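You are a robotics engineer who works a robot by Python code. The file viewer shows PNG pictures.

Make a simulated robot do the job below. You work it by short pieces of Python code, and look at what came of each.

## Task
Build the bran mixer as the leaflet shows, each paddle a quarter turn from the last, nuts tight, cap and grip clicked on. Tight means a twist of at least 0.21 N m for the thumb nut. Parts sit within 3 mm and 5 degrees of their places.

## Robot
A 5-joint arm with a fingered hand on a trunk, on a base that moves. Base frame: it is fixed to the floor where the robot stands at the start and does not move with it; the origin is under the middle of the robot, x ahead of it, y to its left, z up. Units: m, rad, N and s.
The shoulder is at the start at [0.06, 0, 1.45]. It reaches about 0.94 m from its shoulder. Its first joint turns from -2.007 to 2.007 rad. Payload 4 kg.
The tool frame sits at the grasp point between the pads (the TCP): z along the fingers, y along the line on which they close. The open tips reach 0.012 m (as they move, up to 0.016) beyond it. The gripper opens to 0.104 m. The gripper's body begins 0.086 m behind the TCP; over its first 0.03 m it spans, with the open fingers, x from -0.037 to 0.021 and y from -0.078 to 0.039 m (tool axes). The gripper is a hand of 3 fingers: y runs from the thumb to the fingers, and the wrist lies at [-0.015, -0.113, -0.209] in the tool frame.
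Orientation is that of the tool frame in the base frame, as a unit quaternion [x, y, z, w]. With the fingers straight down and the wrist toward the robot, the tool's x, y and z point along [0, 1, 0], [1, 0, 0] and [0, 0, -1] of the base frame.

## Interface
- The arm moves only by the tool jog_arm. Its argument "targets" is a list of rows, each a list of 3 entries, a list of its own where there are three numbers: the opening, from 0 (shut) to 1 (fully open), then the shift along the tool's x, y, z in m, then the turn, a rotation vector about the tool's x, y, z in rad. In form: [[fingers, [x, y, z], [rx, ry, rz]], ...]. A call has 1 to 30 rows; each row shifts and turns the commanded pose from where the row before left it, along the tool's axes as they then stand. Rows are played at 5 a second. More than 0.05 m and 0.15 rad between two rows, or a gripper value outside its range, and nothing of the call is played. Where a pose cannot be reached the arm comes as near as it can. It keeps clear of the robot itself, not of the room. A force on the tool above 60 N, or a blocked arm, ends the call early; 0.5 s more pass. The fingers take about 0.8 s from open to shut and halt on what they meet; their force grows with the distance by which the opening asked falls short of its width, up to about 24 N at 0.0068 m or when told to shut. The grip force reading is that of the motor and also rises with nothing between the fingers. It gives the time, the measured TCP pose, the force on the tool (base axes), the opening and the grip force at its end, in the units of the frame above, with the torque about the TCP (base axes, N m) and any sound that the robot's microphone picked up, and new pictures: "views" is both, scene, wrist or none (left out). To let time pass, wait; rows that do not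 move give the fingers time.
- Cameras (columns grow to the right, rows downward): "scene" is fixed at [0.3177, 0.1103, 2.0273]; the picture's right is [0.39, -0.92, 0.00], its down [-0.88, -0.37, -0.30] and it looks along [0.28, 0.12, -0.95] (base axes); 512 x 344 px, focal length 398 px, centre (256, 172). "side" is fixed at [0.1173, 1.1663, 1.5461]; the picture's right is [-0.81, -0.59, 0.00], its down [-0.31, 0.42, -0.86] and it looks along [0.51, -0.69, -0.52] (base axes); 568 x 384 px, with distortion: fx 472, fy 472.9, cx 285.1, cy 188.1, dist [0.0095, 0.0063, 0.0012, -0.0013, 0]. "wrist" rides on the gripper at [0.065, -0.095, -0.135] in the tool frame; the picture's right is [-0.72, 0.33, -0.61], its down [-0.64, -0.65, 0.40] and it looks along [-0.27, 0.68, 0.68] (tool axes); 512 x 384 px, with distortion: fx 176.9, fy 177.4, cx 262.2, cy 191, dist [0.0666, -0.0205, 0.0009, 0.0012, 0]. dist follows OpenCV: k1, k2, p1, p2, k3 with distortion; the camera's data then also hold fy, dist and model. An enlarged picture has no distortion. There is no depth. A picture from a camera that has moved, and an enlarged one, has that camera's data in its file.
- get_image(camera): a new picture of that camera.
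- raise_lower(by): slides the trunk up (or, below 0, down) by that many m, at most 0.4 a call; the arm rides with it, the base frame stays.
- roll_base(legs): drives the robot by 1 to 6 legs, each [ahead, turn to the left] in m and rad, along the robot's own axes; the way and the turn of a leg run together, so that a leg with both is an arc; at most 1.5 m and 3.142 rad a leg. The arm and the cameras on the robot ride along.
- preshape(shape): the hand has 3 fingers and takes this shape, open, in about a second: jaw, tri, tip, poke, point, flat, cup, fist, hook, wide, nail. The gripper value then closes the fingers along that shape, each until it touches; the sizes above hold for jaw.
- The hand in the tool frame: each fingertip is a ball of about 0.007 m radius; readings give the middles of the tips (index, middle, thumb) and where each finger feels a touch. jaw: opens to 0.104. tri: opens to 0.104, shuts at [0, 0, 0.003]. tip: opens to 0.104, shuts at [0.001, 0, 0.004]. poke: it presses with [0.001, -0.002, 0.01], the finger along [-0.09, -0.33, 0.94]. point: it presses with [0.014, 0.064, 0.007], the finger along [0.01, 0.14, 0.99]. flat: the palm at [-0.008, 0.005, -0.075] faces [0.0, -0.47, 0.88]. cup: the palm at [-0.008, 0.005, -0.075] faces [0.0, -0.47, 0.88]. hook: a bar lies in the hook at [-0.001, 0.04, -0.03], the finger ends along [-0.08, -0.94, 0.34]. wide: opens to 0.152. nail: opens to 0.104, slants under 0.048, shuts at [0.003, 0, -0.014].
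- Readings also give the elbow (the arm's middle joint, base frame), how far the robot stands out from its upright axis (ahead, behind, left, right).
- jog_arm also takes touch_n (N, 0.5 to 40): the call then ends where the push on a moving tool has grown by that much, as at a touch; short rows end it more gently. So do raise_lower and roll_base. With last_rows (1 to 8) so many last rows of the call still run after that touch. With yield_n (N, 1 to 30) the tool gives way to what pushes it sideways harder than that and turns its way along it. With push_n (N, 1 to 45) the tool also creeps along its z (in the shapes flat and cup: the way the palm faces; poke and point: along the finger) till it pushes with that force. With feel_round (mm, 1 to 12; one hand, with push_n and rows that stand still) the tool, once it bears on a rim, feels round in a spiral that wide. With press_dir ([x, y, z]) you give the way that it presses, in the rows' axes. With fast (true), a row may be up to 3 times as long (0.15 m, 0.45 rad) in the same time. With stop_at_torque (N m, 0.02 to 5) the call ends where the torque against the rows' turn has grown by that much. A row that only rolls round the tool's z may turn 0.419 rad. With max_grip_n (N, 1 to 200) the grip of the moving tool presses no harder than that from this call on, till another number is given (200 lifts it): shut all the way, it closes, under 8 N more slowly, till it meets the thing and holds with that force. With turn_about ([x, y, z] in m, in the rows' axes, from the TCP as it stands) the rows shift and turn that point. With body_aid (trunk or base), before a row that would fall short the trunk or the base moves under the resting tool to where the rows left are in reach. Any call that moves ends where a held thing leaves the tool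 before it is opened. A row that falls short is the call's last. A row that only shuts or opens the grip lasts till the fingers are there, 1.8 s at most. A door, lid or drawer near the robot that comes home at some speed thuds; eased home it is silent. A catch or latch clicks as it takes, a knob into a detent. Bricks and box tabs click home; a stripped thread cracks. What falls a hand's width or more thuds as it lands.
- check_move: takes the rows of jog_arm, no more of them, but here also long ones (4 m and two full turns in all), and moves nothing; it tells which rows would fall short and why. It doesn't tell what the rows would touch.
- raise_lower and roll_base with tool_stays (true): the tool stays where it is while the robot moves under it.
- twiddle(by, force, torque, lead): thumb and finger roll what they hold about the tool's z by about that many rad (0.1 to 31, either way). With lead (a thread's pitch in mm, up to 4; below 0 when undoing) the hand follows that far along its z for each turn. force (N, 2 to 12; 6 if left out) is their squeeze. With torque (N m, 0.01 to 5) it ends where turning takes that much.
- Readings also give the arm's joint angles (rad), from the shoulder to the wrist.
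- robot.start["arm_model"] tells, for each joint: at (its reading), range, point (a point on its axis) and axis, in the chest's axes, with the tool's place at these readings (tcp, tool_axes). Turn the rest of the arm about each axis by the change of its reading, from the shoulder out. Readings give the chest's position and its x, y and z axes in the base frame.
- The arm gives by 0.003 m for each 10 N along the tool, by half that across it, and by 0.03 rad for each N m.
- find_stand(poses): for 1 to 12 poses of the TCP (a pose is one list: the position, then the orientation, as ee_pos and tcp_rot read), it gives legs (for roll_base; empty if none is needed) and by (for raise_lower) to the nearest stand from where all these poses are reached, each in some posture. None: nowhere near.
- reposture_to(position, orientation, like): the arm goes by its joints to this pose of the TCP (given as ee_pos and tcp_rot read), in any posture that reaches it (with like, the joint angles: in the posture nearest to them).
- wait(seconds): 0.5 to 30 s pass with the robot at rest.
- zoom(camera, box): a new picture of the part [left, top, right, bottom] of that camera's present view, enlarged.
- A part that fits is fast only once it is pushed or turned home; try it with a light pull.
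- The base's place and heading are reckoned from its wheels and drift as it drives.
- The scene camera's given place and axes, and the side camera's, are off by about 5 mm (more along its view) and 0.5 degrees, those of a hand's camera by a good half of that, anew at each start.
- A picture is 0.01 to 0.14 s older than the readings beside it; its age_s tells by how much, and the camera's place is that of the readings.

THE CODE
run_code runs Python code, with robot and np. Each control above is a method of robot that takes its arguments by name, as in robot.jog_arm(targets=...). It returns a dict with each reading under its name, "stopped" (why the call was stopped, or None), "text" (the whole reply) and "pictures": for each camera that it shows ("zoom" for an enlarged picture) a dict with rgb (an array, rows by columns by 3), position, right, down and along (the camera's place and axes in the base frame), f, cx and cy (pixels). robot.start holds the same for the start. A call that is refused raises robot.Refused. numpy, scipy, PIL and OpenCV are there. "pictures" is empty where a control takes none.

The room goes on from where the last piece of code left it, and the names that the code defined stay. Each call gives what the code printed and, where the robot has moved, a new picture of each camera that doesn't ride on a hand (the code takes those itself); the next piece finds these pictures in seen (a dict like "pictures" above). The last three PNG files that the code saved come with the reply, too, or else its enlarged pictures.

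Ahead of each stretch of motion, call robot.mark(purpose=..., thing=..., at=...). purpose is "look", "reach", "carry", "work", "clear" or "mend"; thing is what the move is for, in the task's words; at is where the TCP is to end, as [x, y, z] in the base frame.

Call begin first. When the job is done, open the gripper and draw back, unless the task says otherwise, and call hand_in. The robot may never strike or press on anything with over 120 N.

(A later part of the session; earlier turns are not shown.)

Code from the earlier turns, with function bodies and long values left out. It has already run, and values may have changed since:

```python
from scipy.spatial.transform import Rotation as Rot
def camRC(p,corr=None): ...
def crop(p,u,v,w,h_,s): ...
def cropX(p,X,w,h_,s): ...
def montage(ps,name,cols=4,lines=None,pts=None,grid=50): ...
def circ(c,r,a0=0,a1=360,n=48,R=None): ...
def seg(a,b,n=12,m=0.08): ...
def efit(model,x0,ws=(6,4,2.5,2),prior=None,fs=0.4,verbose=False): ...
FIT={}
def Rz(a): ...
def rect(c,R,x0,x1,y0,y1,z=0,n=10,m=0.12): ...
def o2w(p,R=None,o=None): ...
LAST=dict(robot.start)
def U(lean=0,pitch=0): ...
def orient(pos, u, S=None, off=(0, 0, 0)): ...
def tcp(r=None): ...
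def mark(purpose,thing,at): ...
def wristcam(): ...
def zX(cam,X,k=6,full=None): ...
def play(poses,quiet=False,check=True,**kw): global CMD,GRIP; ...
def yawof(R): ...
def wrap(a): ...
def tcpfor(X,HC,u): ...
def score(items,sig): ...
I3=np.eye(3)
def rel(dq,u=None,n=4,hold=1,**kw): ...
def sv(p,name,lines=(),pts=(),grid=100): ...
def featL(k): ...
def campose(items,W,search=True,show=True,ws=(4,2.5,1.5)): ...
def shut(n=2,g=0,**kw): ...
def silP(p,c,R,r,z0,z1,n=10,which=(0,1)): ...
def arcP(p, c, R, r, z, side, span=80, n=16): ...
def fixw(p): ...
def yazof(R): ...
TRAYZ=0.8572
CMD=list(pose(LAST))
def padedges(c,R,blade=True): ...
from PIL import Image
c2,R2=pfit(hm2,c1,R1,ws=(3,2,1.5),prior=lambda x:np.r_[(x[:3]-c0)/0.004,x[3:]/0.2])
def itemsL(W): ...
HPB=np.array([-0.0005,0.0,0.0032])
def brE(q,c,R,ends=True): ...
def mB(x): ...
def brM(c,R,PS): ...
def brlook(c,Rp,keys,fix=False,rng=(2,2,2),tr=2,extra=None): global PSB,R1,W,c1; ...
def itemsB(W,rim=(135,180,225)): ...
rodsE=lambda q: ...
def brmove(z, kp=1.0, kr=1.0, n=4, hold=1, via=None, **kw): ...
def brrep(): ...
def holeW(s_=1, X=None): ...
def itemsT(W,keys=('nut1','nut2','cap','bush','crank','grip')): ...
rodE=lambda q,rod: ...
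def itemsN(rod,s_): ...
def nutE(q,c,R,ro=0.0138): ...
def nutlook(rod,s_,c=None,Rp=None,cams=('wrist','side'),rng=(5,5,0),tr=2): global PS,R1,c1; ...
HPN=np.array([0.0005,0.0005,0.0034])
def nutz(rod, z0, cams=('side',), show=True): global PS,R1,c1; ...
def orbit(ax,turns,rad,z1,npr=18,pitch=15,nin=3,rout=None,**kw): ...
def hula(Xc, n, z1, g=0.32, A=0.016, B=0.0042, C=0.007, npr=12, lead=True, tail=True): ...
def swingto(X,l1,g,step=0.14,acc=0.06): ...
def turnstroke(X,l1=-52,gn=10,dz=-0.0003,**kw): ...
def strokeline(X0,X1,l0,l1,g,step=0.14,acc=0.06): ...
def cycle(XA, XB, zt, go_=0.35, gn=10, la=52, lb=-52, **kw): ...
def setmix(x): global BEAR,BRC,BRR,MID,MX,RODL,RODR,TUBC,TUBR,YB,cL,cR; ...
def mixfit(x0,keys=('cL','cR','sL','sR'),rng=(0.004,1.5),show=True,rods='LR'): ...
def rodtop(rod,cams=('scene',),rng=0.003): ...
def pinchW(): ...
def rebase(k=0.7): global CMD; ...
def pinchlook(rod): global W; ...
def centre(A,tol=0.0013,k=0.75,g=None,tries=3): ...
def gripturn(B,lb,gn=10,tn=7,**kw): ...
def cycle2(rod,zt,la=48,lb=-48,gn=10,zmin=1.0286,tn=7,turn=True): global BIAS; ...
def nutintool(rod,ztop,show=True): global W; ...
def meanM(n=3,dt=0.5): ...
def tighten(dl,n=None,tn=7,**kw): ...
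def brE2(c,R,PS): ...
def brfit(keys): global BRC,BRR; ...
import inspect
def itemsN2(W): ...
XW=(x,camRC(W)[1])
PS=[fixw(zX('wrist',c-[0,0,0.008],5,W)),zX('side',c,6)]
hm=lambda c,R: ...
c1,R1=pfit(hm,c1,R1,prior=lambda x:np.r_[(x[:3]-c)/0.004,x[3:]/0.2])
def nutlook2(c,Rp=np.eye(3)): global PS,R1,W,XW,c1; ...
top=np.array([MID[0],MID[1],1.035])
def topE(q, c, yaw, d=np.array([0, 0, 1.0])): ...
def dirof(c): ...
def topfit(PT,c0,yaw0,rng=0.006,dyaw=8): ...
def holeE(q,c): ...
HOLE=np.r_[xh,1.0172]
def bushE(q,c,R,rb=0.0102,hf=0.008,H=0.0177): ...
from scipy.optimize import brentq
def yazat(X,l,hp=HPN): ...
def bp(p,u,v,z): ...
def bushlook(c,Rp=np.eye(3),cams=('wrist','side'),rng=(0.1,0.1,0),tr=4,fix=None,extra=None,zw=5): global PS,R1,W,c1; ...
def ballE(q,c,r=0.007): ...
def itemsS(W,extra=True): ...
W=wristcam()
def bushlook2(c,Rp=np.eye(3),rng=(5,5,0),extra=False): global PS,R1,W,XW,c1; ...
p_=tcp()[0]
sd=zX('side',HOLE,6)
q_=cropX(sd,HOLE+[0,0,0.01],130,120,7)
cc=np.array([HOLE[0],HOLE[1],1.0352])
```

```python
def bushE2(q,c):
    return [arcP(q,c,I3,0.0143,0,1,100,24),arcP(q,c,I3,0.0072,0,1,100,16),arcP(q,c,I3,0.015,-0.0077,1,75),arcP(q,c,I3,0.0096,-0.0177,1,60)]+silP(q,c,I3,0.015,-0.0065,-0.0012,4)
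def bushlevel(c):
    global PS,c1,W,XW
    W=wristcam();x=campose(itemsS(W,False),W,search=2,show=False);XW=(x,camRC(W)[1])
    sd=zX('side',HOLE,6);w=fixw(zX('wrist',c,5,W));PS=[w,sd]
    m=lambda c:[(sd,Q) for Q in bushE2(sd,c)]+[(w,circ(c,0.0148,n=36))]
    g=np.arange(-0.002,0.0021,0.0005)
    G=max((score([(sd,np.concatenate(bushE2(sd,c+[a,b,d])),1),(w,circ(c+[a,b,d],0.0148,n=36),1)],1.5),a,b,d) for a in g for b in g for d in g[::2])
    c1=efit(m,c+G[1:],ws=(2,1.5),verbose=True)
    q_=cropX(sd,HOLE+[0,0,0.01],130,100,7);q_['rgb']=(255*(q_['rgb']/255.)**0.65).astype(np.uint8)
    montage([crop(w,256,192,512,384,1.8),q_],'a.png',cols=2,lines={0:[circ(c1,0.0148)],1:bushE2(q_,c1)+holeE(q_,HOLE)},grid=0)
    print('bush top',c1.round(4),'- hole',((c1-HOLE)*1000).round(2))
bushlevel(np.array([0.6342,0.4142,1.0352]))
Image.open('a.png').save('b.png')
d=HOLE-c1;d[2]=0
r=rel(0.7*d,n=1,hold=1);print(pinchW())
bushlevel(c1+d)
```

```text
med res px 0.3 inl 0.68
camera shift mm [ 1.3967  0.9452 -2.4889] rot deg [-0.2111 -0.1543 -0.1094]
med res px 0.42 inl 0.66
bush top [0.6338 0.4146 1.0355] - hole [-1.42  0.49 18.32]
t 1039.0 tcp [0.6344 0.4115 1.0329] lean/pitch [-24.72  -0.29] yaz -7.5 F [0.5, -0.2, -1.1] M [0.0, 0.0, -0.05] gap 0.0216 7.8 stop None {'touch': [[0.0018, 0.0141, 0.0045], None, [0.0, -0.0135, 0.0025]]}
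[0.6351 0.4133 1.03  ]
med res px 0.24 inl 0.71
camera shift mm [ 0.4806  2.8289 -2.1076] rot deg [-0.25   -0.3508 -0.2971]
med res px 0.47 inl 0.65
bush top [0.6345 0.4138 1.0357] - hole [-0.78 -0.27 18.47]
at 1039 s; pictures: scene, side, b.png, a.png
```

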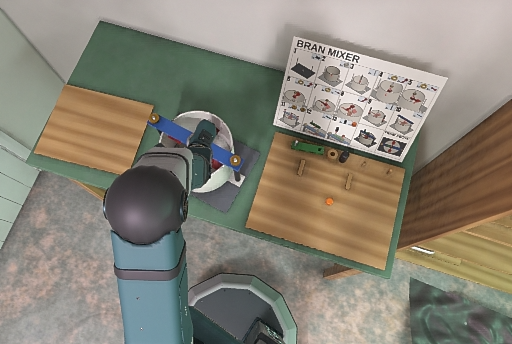

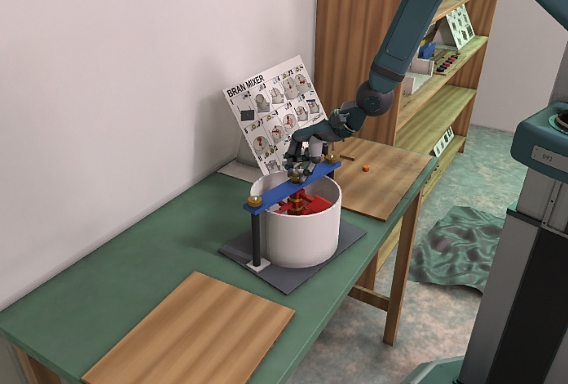

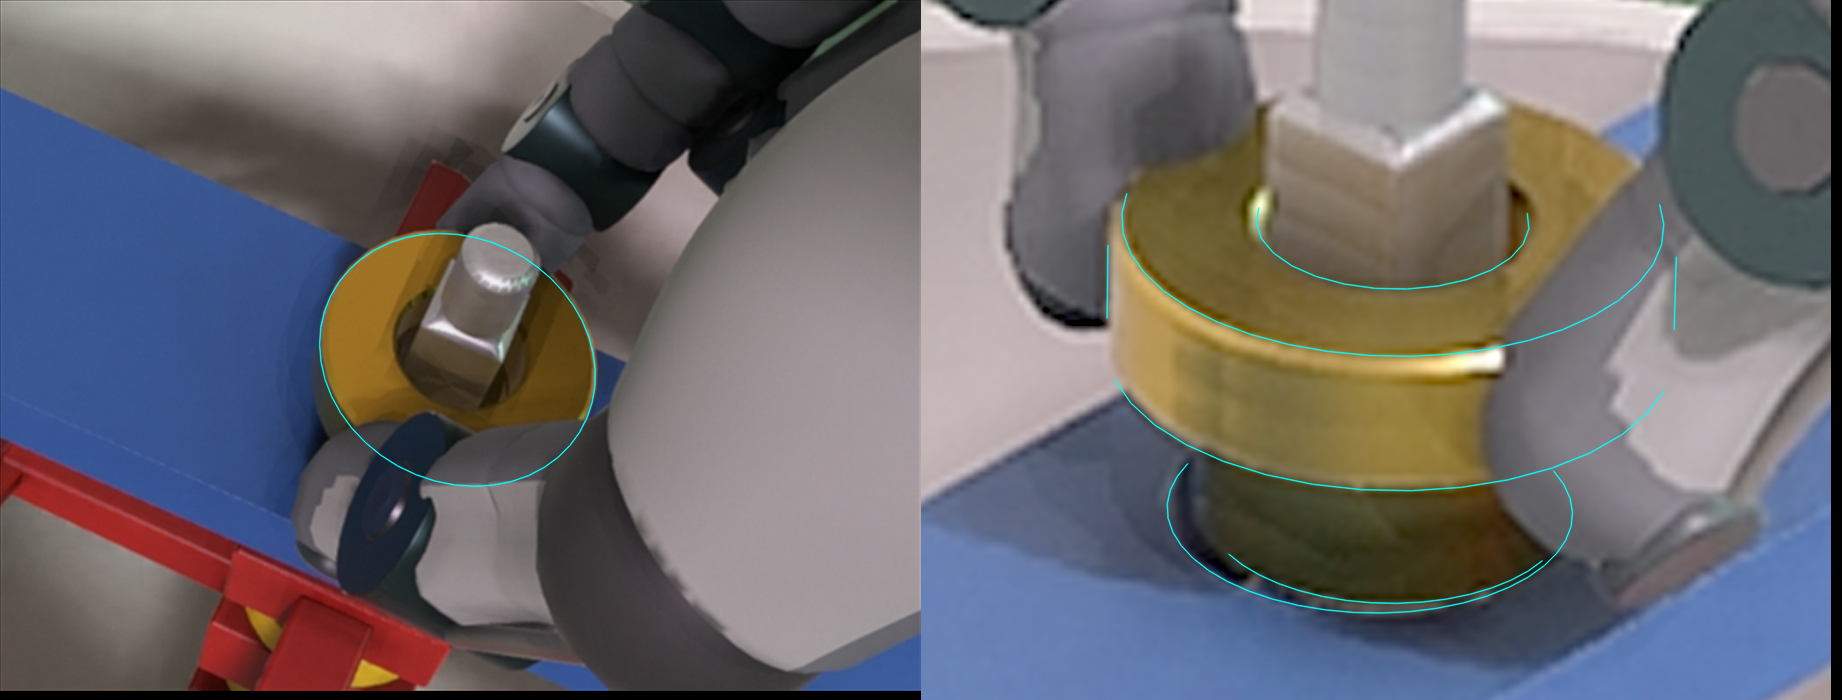

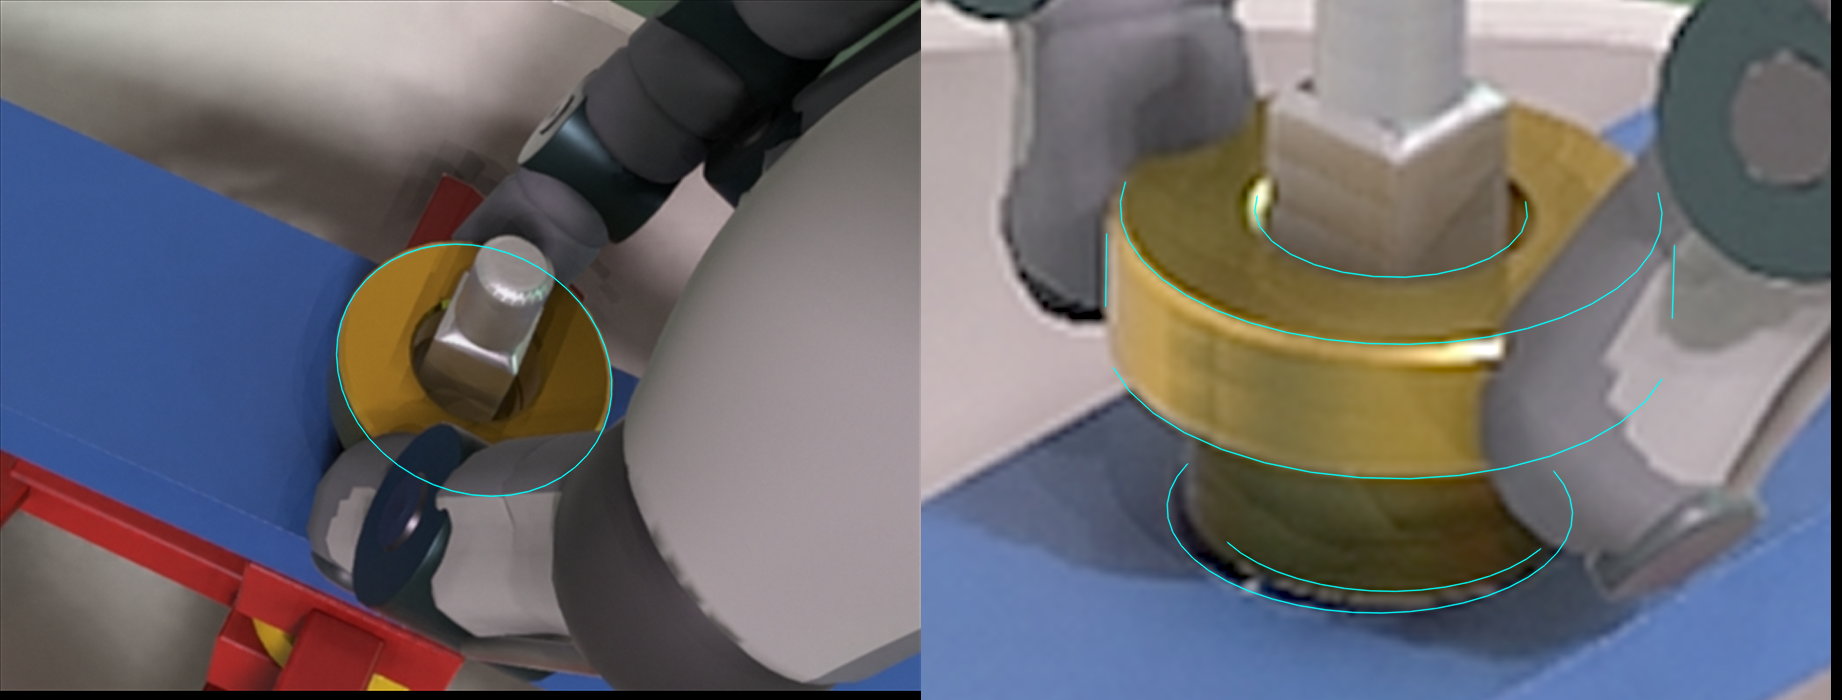

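```python
pc,Rc=o2w(*CMD)
ps=[(0,pc+d_,Rc) for d_ in np.array([[0.0005,0.0003,0],[0.0005,0.0003,-0.001],[0.0005,0.0003,-0.0025],[0.0005,0.0003,-0.004]])]
r=play(ps,touch_n=3);print(pinchW())
bushlevel(np.array([HOLE[0],HOLE[1],1.0355 if r['stopped'] else 1.0318]))
```

```text
t 1040.6 tcp [0.6351 0.4117 1.0288] lean/pitch [-24.72  -0.29] yaz -7.5 F [-2.4, 0.0, -1.1] M [0.01, 0.06, 0.02] gap 0.0208 7.9 stop None {'touch': [[0.0004, 0.0132, 0.0045], None, [-0.0016, -0.0159, 0.0064]]}
[0.6358 0.4135 1.0259]
med res px 0.23 inl 0.72
camera shift mm [ 1.1349  2.3967 -1.8913] rot deg [-0.3776 -0.4413 -0.2967]
med res px 0.39 inl 0.73
bush top [0.6329 0.4158 1.0332] - hole [-2.33  1.71 15.97]
at 1041 s; pictures: scene, side, a.png
```

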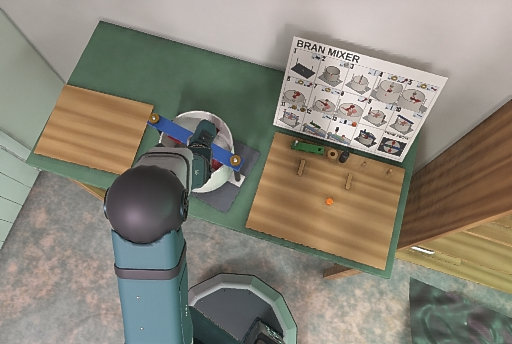

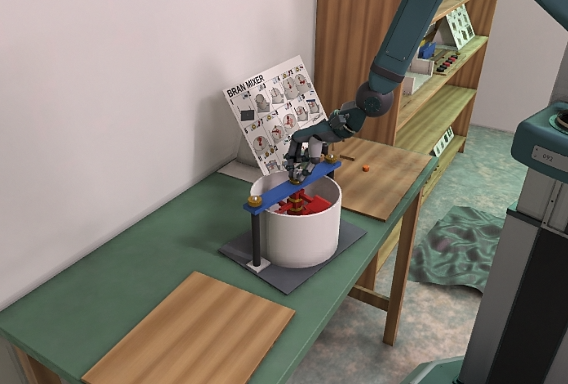

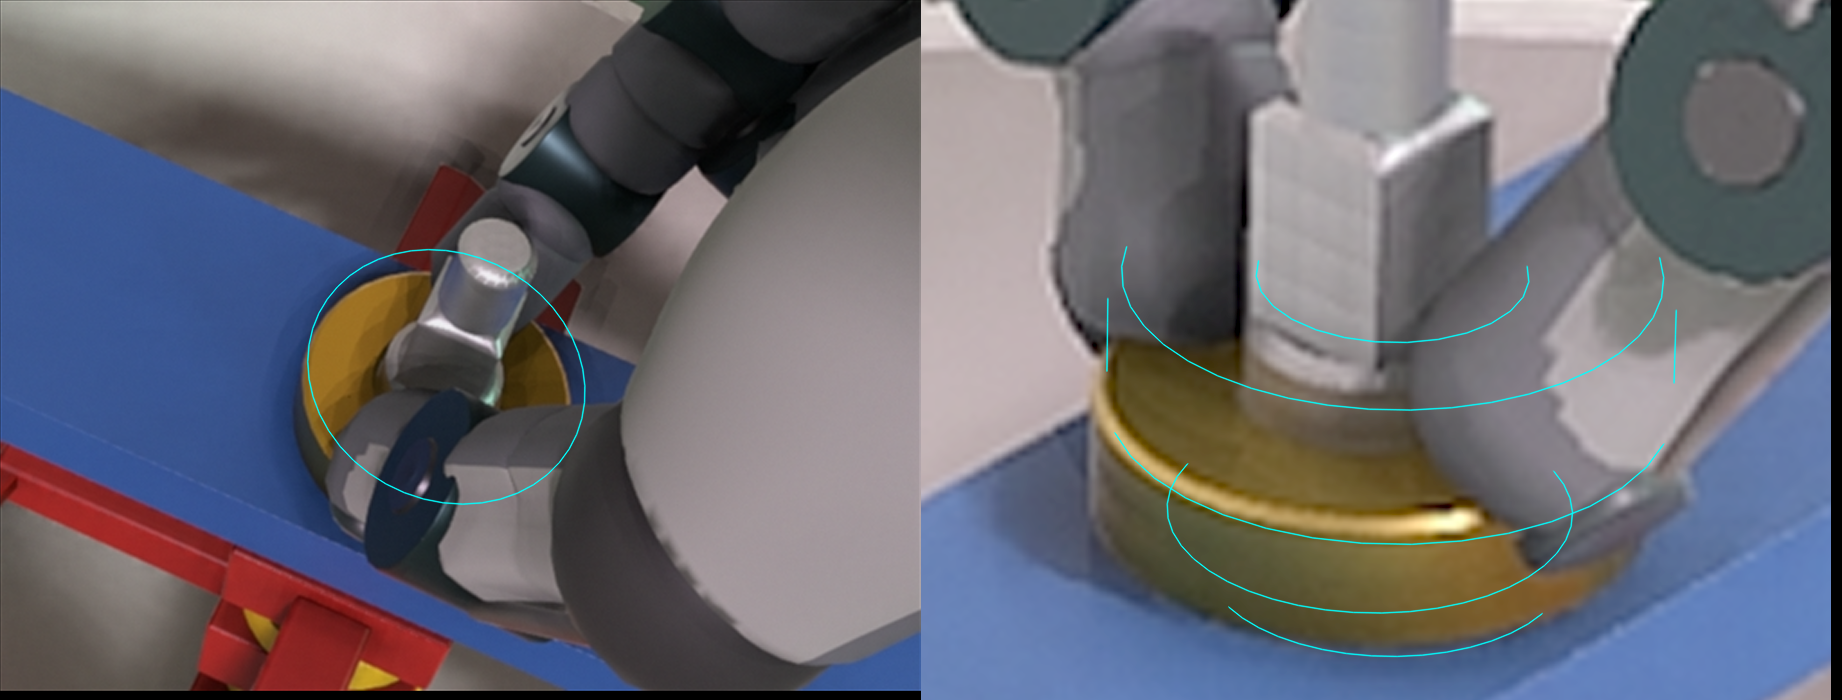

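```python
XS=np.array([0.6358,0.4138,1.0355])
pc,Rc=o2w(*CMD);u_=Rc.T@[0,0,-1.]
mark('clear','bush',tcpfor(XS,HPN,u_))
r=play([(0.28,pc,Rc)],check=False)
r=rel(XS-pinchW(),n=3,hold=1,g=0.28);print(pinchW(),LAST['fingertips'])
W=wristcam();x=campose(itemsS(W,False),W,search=2,show=False);XW=(x,camRC(W)[1])
PT=[fixw(zX('wrist',top,5,W)),zX('side',top,6)]
ST,SY=topfit(PT,np.array([HOLE[0],HOLE[1],1.0524]),np.radians(82.5),rng=0.002,dyaw=12)
cc=np.array([HOLE[0],HOLE[1],1.0252])
ims=[crop(PT[0],256,192,512,384,1.8),cropX(PT[1],top,170,140,5)]
montage(ims,'a.png',cols=2,grid=0,lines={i:topE(q,ST,SY)+bushE2(q,cc)[:3] for i,q in enumerate(PT)})
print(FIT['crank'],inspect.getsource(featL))
ck=np.array([0.80,0.125,0.87])
montage([crop(zX('scene',ck,6),256,172,512,344,1.8),crop(zX('side',ck,6),284,192,500,344,1.8)],'b.png',cols=2,grid=0)
```

```text
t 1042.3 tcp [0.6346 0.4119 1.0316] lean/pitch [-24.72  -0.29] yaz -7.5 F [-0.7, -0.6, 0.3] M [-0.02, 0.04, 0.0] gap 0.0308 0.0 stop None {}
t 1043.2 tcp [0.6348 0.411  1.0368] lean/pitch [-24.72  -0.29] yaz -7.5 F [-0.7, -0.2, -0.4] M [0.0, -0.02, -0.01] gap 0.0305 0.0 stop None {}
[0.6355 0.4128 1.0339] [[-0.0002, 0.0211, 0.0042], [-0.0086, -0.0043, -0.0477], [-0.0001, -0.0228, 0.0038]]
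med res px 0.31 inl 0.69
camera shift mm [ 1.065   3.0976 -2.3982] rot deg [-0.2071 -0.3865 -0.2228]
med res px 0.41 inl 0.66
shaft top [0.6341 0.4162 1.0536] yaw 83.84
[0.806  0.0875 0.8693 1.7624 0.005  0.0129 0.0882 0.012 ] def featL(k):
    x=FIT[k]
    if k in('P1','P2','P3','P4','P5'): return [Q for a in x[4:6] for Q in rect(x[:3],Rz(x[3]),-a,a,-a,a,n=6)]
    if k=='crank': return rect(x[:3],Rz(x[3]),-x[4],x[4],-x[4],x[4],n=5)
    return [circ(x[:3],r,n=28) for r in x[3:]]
at 1043 s; pictures: scene, side, a.png, b.png
```

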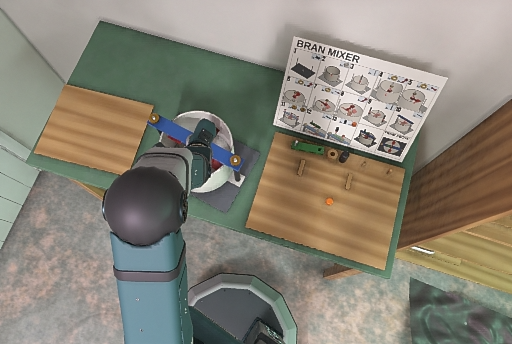

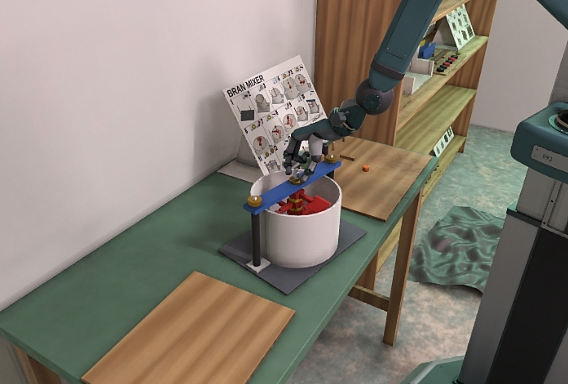

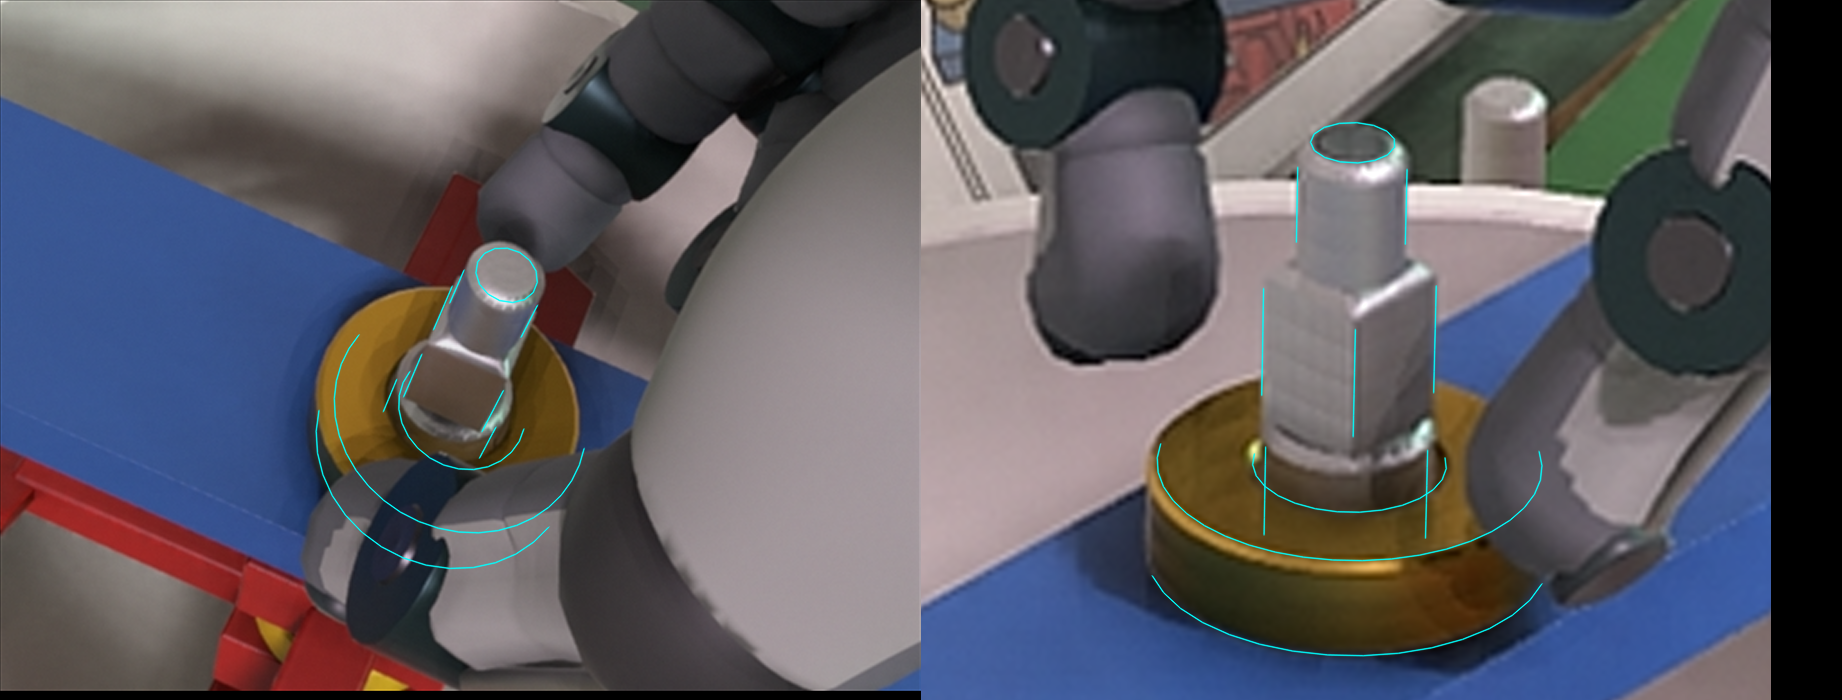

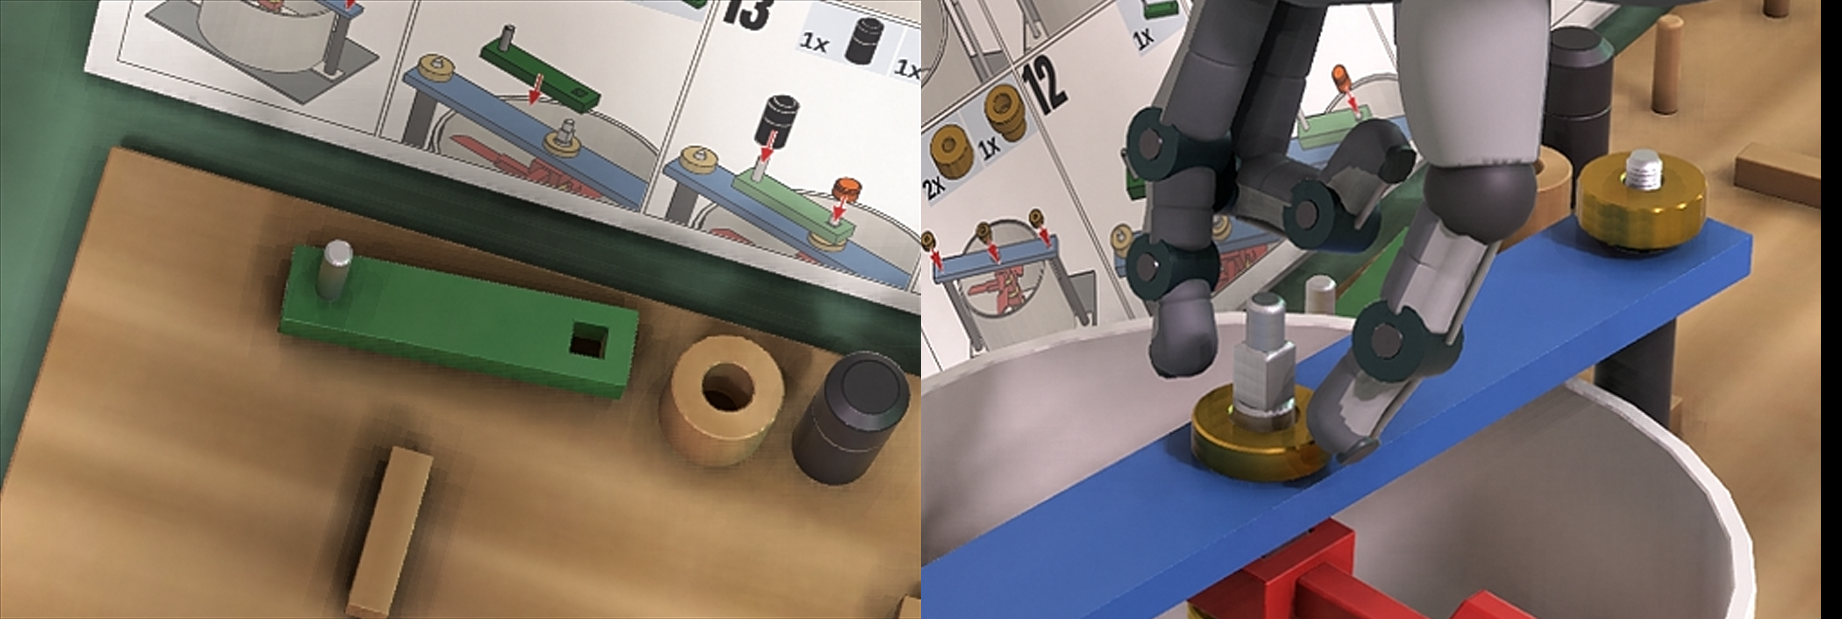

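```python
def crankE(q,c,R,pin=True):
    # c: centre of the square hole on the top face
    P=lambda *v:c+R@np.array(v);v=(camRC(q)[1]-c)@R
    L=[seg(P(-0.0105,s*0.0118,0),P(0.086,s*0.0118,0),24) for s in(1,-1)]+[seg(P(x_,-0.01,0),P(x_,0.01,0),8) for x_ in(-0.0126,0.088)]
    L+=rect(c,R,-0.005,0.005,-0.005,0.005,n=5)
    if abs(v[1])>0.03:
        s=np.sign(v[1]);L.append(seg(P(-0.0105,s*0.012,-0.012),P(0.086,s*0.012,-0.012),20))
    if v[0]>0.1:L.append(seg(P(0.088,-0.01,-0.012),P(0.088,0.01,-0.012),6))
    if v[0]<-0.03:L.append(seg(P(-0.0126,-0.01,-0.012),P(-0.0126,0.01,-0.012),6))
    if pin:L+=[circ(P(0.076,0,0.028),0.0031,n=14,R=R)]+silP(q,P(0.076,0,0),R,0.004,0.004,0.026,8)
    return L
sc=zX('scene',ck,6);c0=FIT['crank'][:3]
x=efit(lambda x:[(sc,Q) for Q in crankE(sc,np.array([x[0],x[1],0.8693]),Rz(x[2]))],[c0[0],c0[1],FIT['crank'][3]],ws=(3,2,1.5),verbose=True)
CK=np.array([x[0],x[1],0.8693]);CKY=x[2];print(CK,np.degrees(CKY))
q_=crop(sc,256,172,512,344,3)
sv(q_,'a.png',lines=crankE(q_,CK,Rz(CKY)),grid=100)
sc18=crop(sc,256,172,512,344,1.8)
for uv in[(393,447),(432,455)]:
    X=bp(sc18,*uv,TRAYZ+0.008);print('block',X,Rz(CKY).T@(X-CK))
for xg in(0.03,0.04,0.05):
  for l in(10,11,13):
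    G=CK+Rz(CKY)@[xg,0,-0.003];R0=orient(G,U(l,0),None,HPB);mis=np.degrees(wrap(CKY-np.pi/2-yazof(R0)))
    y=np.radians(133)
    for _ in range(5):
        G2=np.r_[HOLE[:2],1.04]+Rz(y)@[xg,0,0];y=yazof(orient(G2,U(l,0),None,HPB))+np.pi/2+np.radians(mis)
    print(xg,l,'misalign',mis.round(1),'arrive',np.degrees(y).round(1))
```

```text
med res px 0.32 inl 0.76
[0.806  0.0877 0.8693] 100.79596393507744
block [0.7549 0.1283 0.8652] [ 0.0494  0.0425 -0.0041]
block [0.757  0.1171 0.8652] [ 0.0381  0.0426 -0.0041]
0.03 10 misalign 3.8 arrive 134.4
0.03 11 misalign 2.5 arrive 134.5
0.03 13 misalign -0.1 arrive 134.5
0.04 10 misalign 3.0 arrive 134.6
0.04 11 misalign 1.7 arrive 134.7
0.04 13 misalign -0.9 arrive 134.7
0.05 10 misalign 2.2 arrive 134.8
0.05 11 misalign 0.8 arrive 134.9
0.05 13 misalign -1.8 arrive 134.9
at 1043 s; pictures: a.png
```

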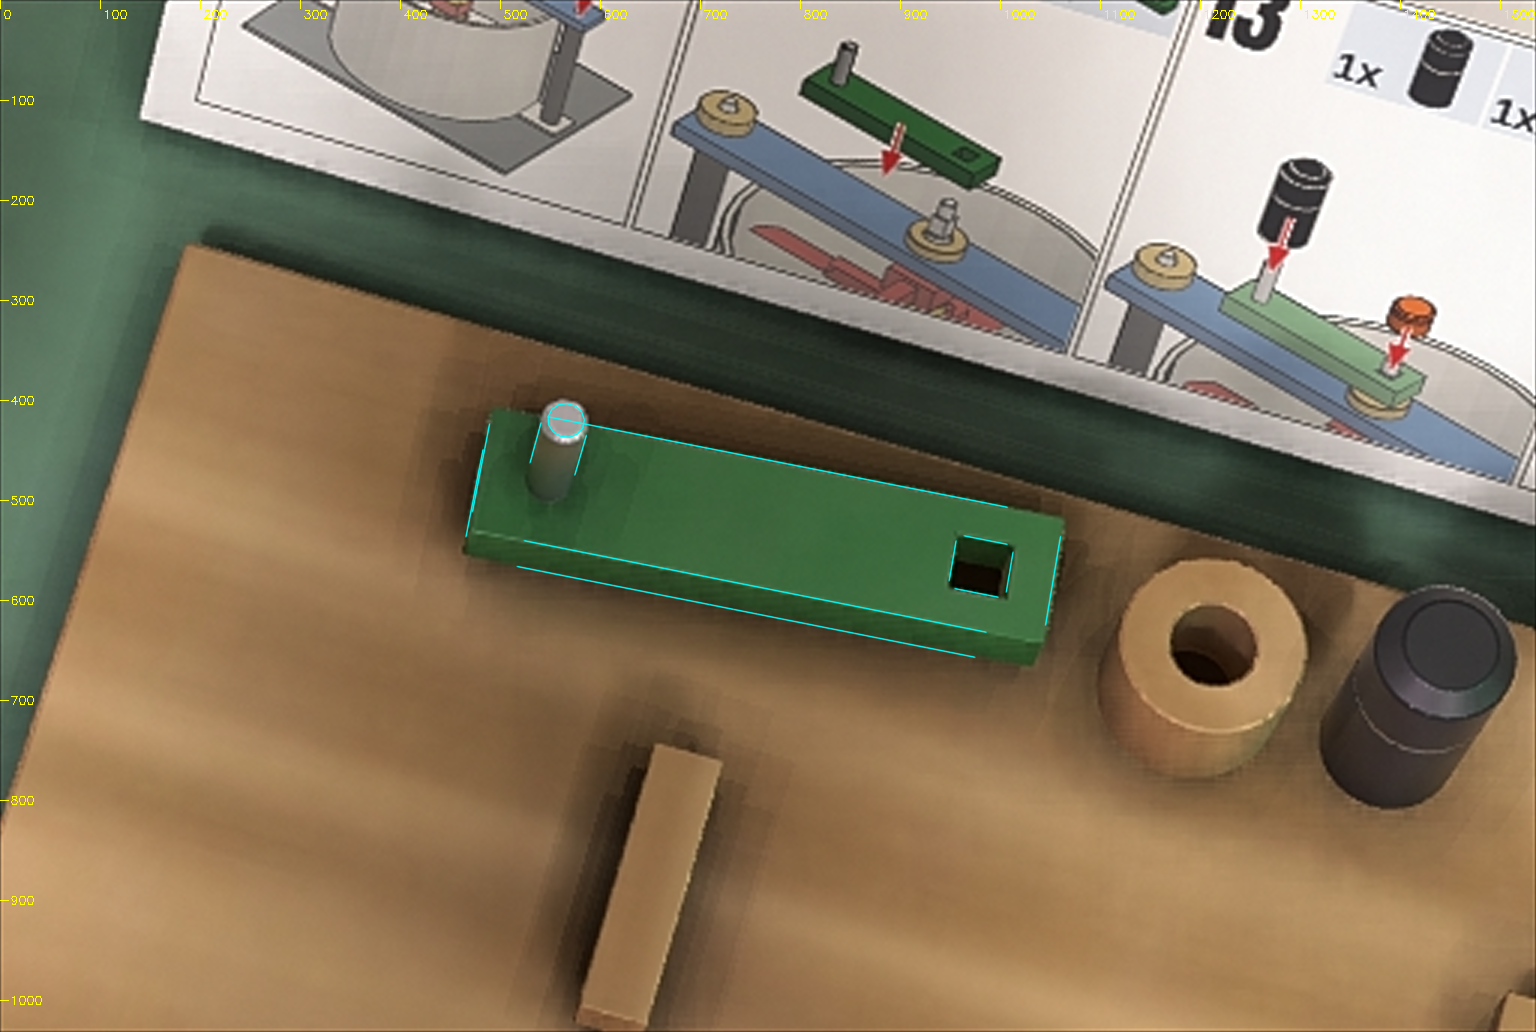

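```python
XS=np.array([0.6358,0.4138,1.0362])
L1=brentq(lambda l:yazat(XS,l)-43.5,-50,50);print(L1)
mark('work','shaft',tcpfor(XS,HPN,U(L1,0)))
r=rel(0.8*(XS-pinchW()),n=1,hold=1,g=0,max_grip_n=10)
if LAST['finger_force']<8:r=shut(1,g=0)
print(pinchW(),LAST['fingertips'])
pc,Rc=o2w(*CMD);u_=Rc.T@[0,0,-1.];l0=np.degrees(np.arctan2(u_[0],u_[2]));X0=pc+Rc@HPN
XS2=XS+[0.0002,0.0003,0]
r=play(strokeline(X0,X0+0.7*(XS2-pinchW()),l0,L1,0,step=0.12,acc=0.05),touch_n=6)
print(pinchW(),LAST['fingertips'])
W=wristcam();sv(crop(W,256,192,512,384,2),'b.png',grid=0)
montage([crop(zX('wrist',top,5,W),256,192,512,384,1.8),cropX(zX('side',top,6),top,170,140,5)],'a.png',cols=2,grid=0)
```

```text
14.616017724133442
t 1044.1 tcp [0.6354 0.4124 1.0379] lean/pitch [-24.74  -0.3 ] yaz -7.42 F [0.4, -0.4, -0.1] M [-0.04, -0.03, 0.01] gap 0.0141 0.0 stop None {}
t 1045.2 tcp [0.6353 0.4123 1.0377] lean/pitch [-24.74  -0.3 ] yaz -7.42 F [-0.5, 0.6, -0.5] M [0.01, 0.02, -0.02] gap 0.0053 9.9 stop None {'touch': [[0.0005, 0.0046, 0.0045], None, [0.0002, -0.0038, 0.0026]]}
[0.636  0.4141 1.0348] [[0.0011, 0.0092, 0.0033], [-0.0084, -0.0033, -0.0532], [-0.0008, -0.0101, 0.0028]]
t 1047.9 tcp [0.636  0.4156 1.0384] lean/pitch [14.54  0.35] yaz 43.57 F [-0.7, 0.7, -0.7] M [0.02, -0.02, 0.0] gap 0.0053 9.7 stop None {'touch': [[0.001, 0.0051, 0.0044], None, [-0.0002, -0.0046, 0.0032]]}
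[0.6366 0.4157 1.0349] [[0.0011, 0.0092, 0.0033], [-0.008, -0.0031, -0.0579], [0.0011, -0.0094, 0.0024]]
at 1048 s; pictures: scene, side, b.png, a.png
```

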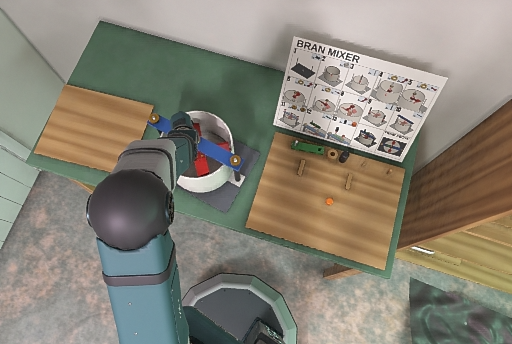

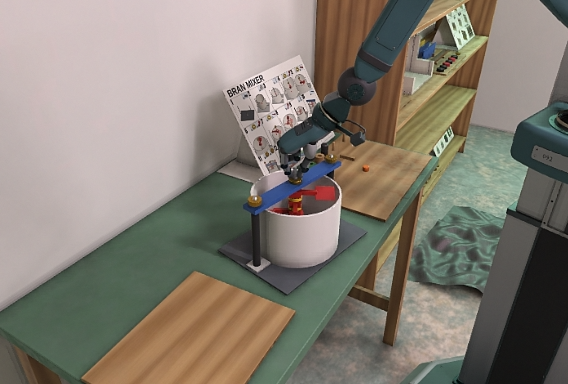

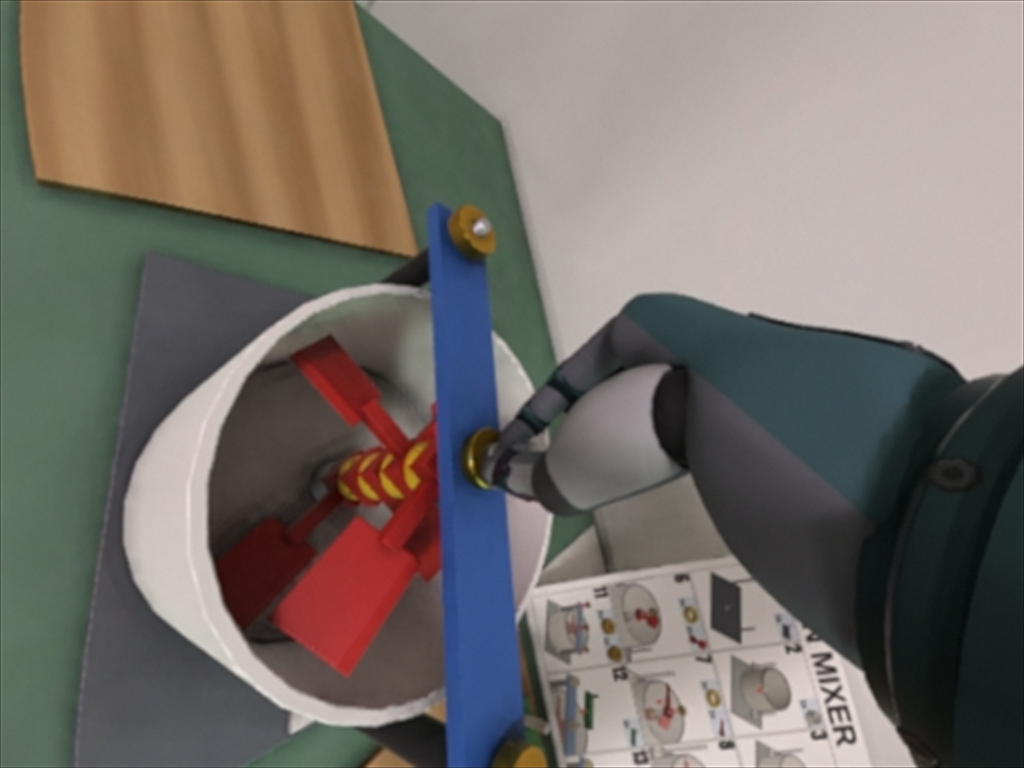

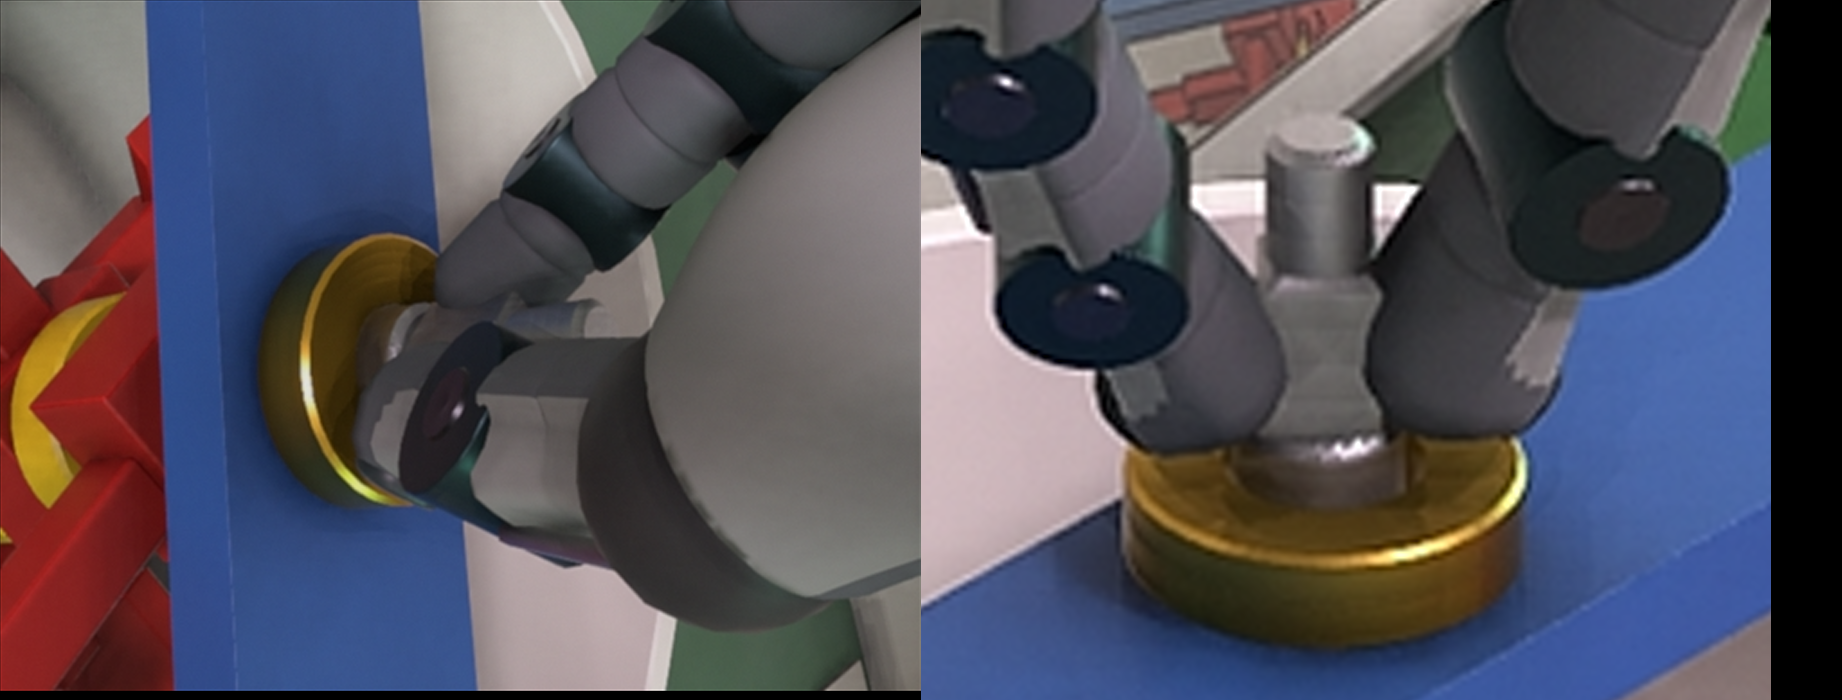

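```python
print(c2, np.degrees(yawof(R2)) if 'R2' in globals() else None)
X5=np.array([HOLE[0],HOLE[1],0.985])+Rz(np.radians(224))@[0.06,0,0]
PP=[zX('scene',X5,6),zX('side',X5,5),zX('wrist',X5,2.5,W)]
def p5(x):
    R=Rz(x[0])@Rot.from_euler('y',x[2]).as_matrix();return padedges(np.array([HOLE[0],HOLE[1],x[1]]),R)[8:]
G=max((score([(q,np.concatenate(p5([np.radians(a),z,0.06])),1) for q in PP],2),a,z) for a in np.arange(212,236,1.) for z in np.arange(0.985,1.003,0.002))
x=efit(lambda x:[(q,Q) for q in PP[:2] for Q in p5(x)],[np.radians(G[1]),G[2],0.06],ws=(3,2,1.5),verbose=True,prior=lambda x:np.r_[(x[2]-0.06)/0.02]);print(np.degrees(x[0]),x[1],np.degrees(x[2]))
montage([crop(q,256,180,400,340,1.55) for q in PP],'a.png',cols=3,lines=p5(x),grid=0)
```

```text
[0.6257 0.412  0.9975] 176.4816312670187
med res px 0.42 inl 0.6
218.19646891551156 0.9988541426791921 3.269855863126914
at 1048 s; pictures: a.png
```

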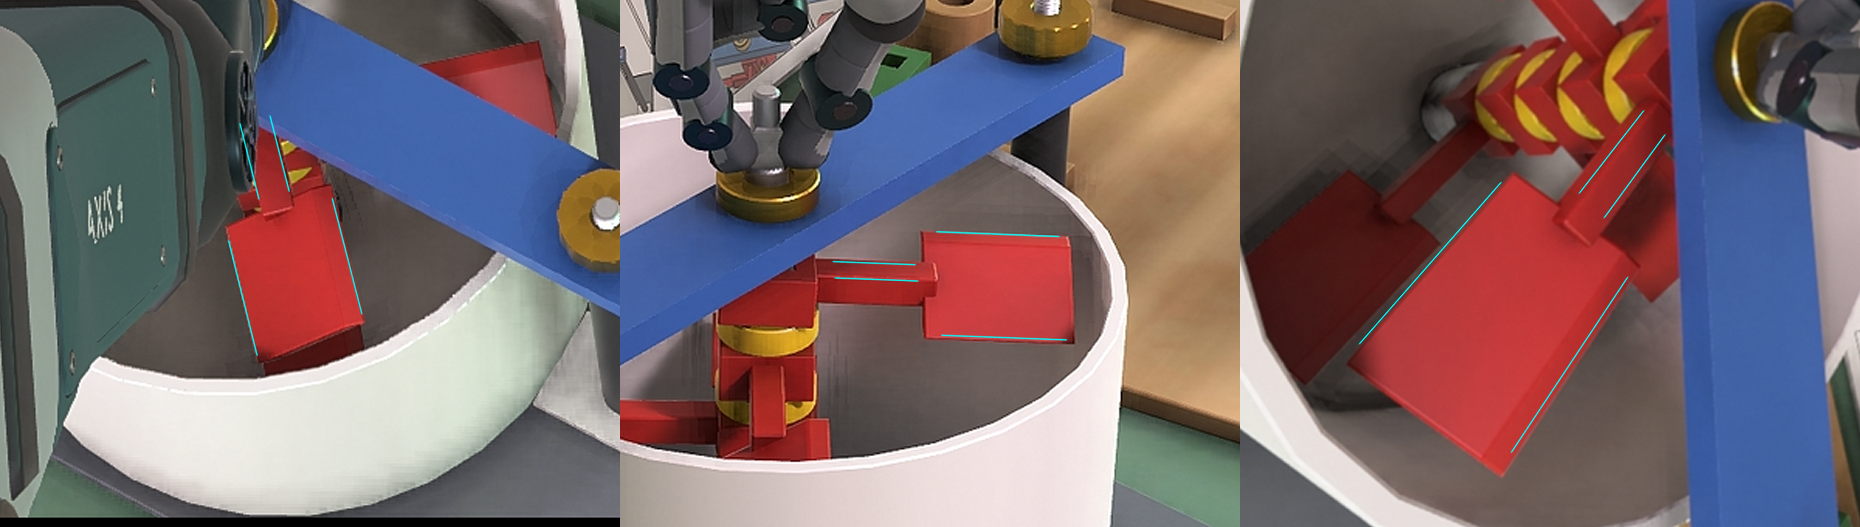

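```python
pc,Rc=o2w(*CMD);u_=Rc.T@[0,0,-1.];l0=np.degrees(np.arctan2(u_[0],u_[2]));X0=pc+Rc@HPN
L2=brentq(lambda l:yazat(XS,l)-49.0,-50,50);print(L2)
r=play(strokeline(X0,X0+[-0.0002,-0.0005,0.0003],l0,L2,0,step=0.08,acc=0.035),touch_n=6)
def rotor5(y0,rng=10,show=True,cams=('scene','side')):
    global PP
    X5=np.array([HOLE[0],HOLE[1],0.985])+Rz(np.radians(y0))@[0.06,0,0]
    PP=[zX(k,X5,6 if k=='scene' else 5) for k in cams]
    G=max((score([(q,np.concatenate(p5([np.radians(a),0.9988,0.057])),1) for q in PP],2),a) for a in np.arange(y0-rng,y0+rng+.1,1.))
    x=efit(lambda x:[(q,Q) for q in PP for Q in p5(x)],[np.radians(G[1]),0.9988,0.057],ws=(3,2,1.5),verbose=True,prior=lambda x:np.r_[(x[2]-0.057)/0.02,(x[1]-0.9988)/0.002])
    print('paddle 5',np.degrees(x[0]).round(2),x[1].round(4),np.degrees(x[2]).round(2))
    if show:montage([crop(q,256,180,400,340,2) for q in PP],'a.png',cols=2,lines=p5(x),grid=0)
    return np.degrees(x[0])
y5=rotor5(223)
```

```text
19.16071683922686
t 1048.9 tcp [0.6361 0.4136 1.0381] lean/pitch [18.98  0.08] yaz 48.85 F [-2.0, -0.1, 0.0] M [0.05, 0.03, -0.03] gap 0.0054 9.9 stop None {'touch': [[0.0011, 0.0047, 0.004], None, [-0.0002, -0.0055, 0.003]]}
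med res px 0.59 inl 0.55
paddle 5 223.48 0.9996 4.03
at 1049 s; pictures: scene, side, a.png
```

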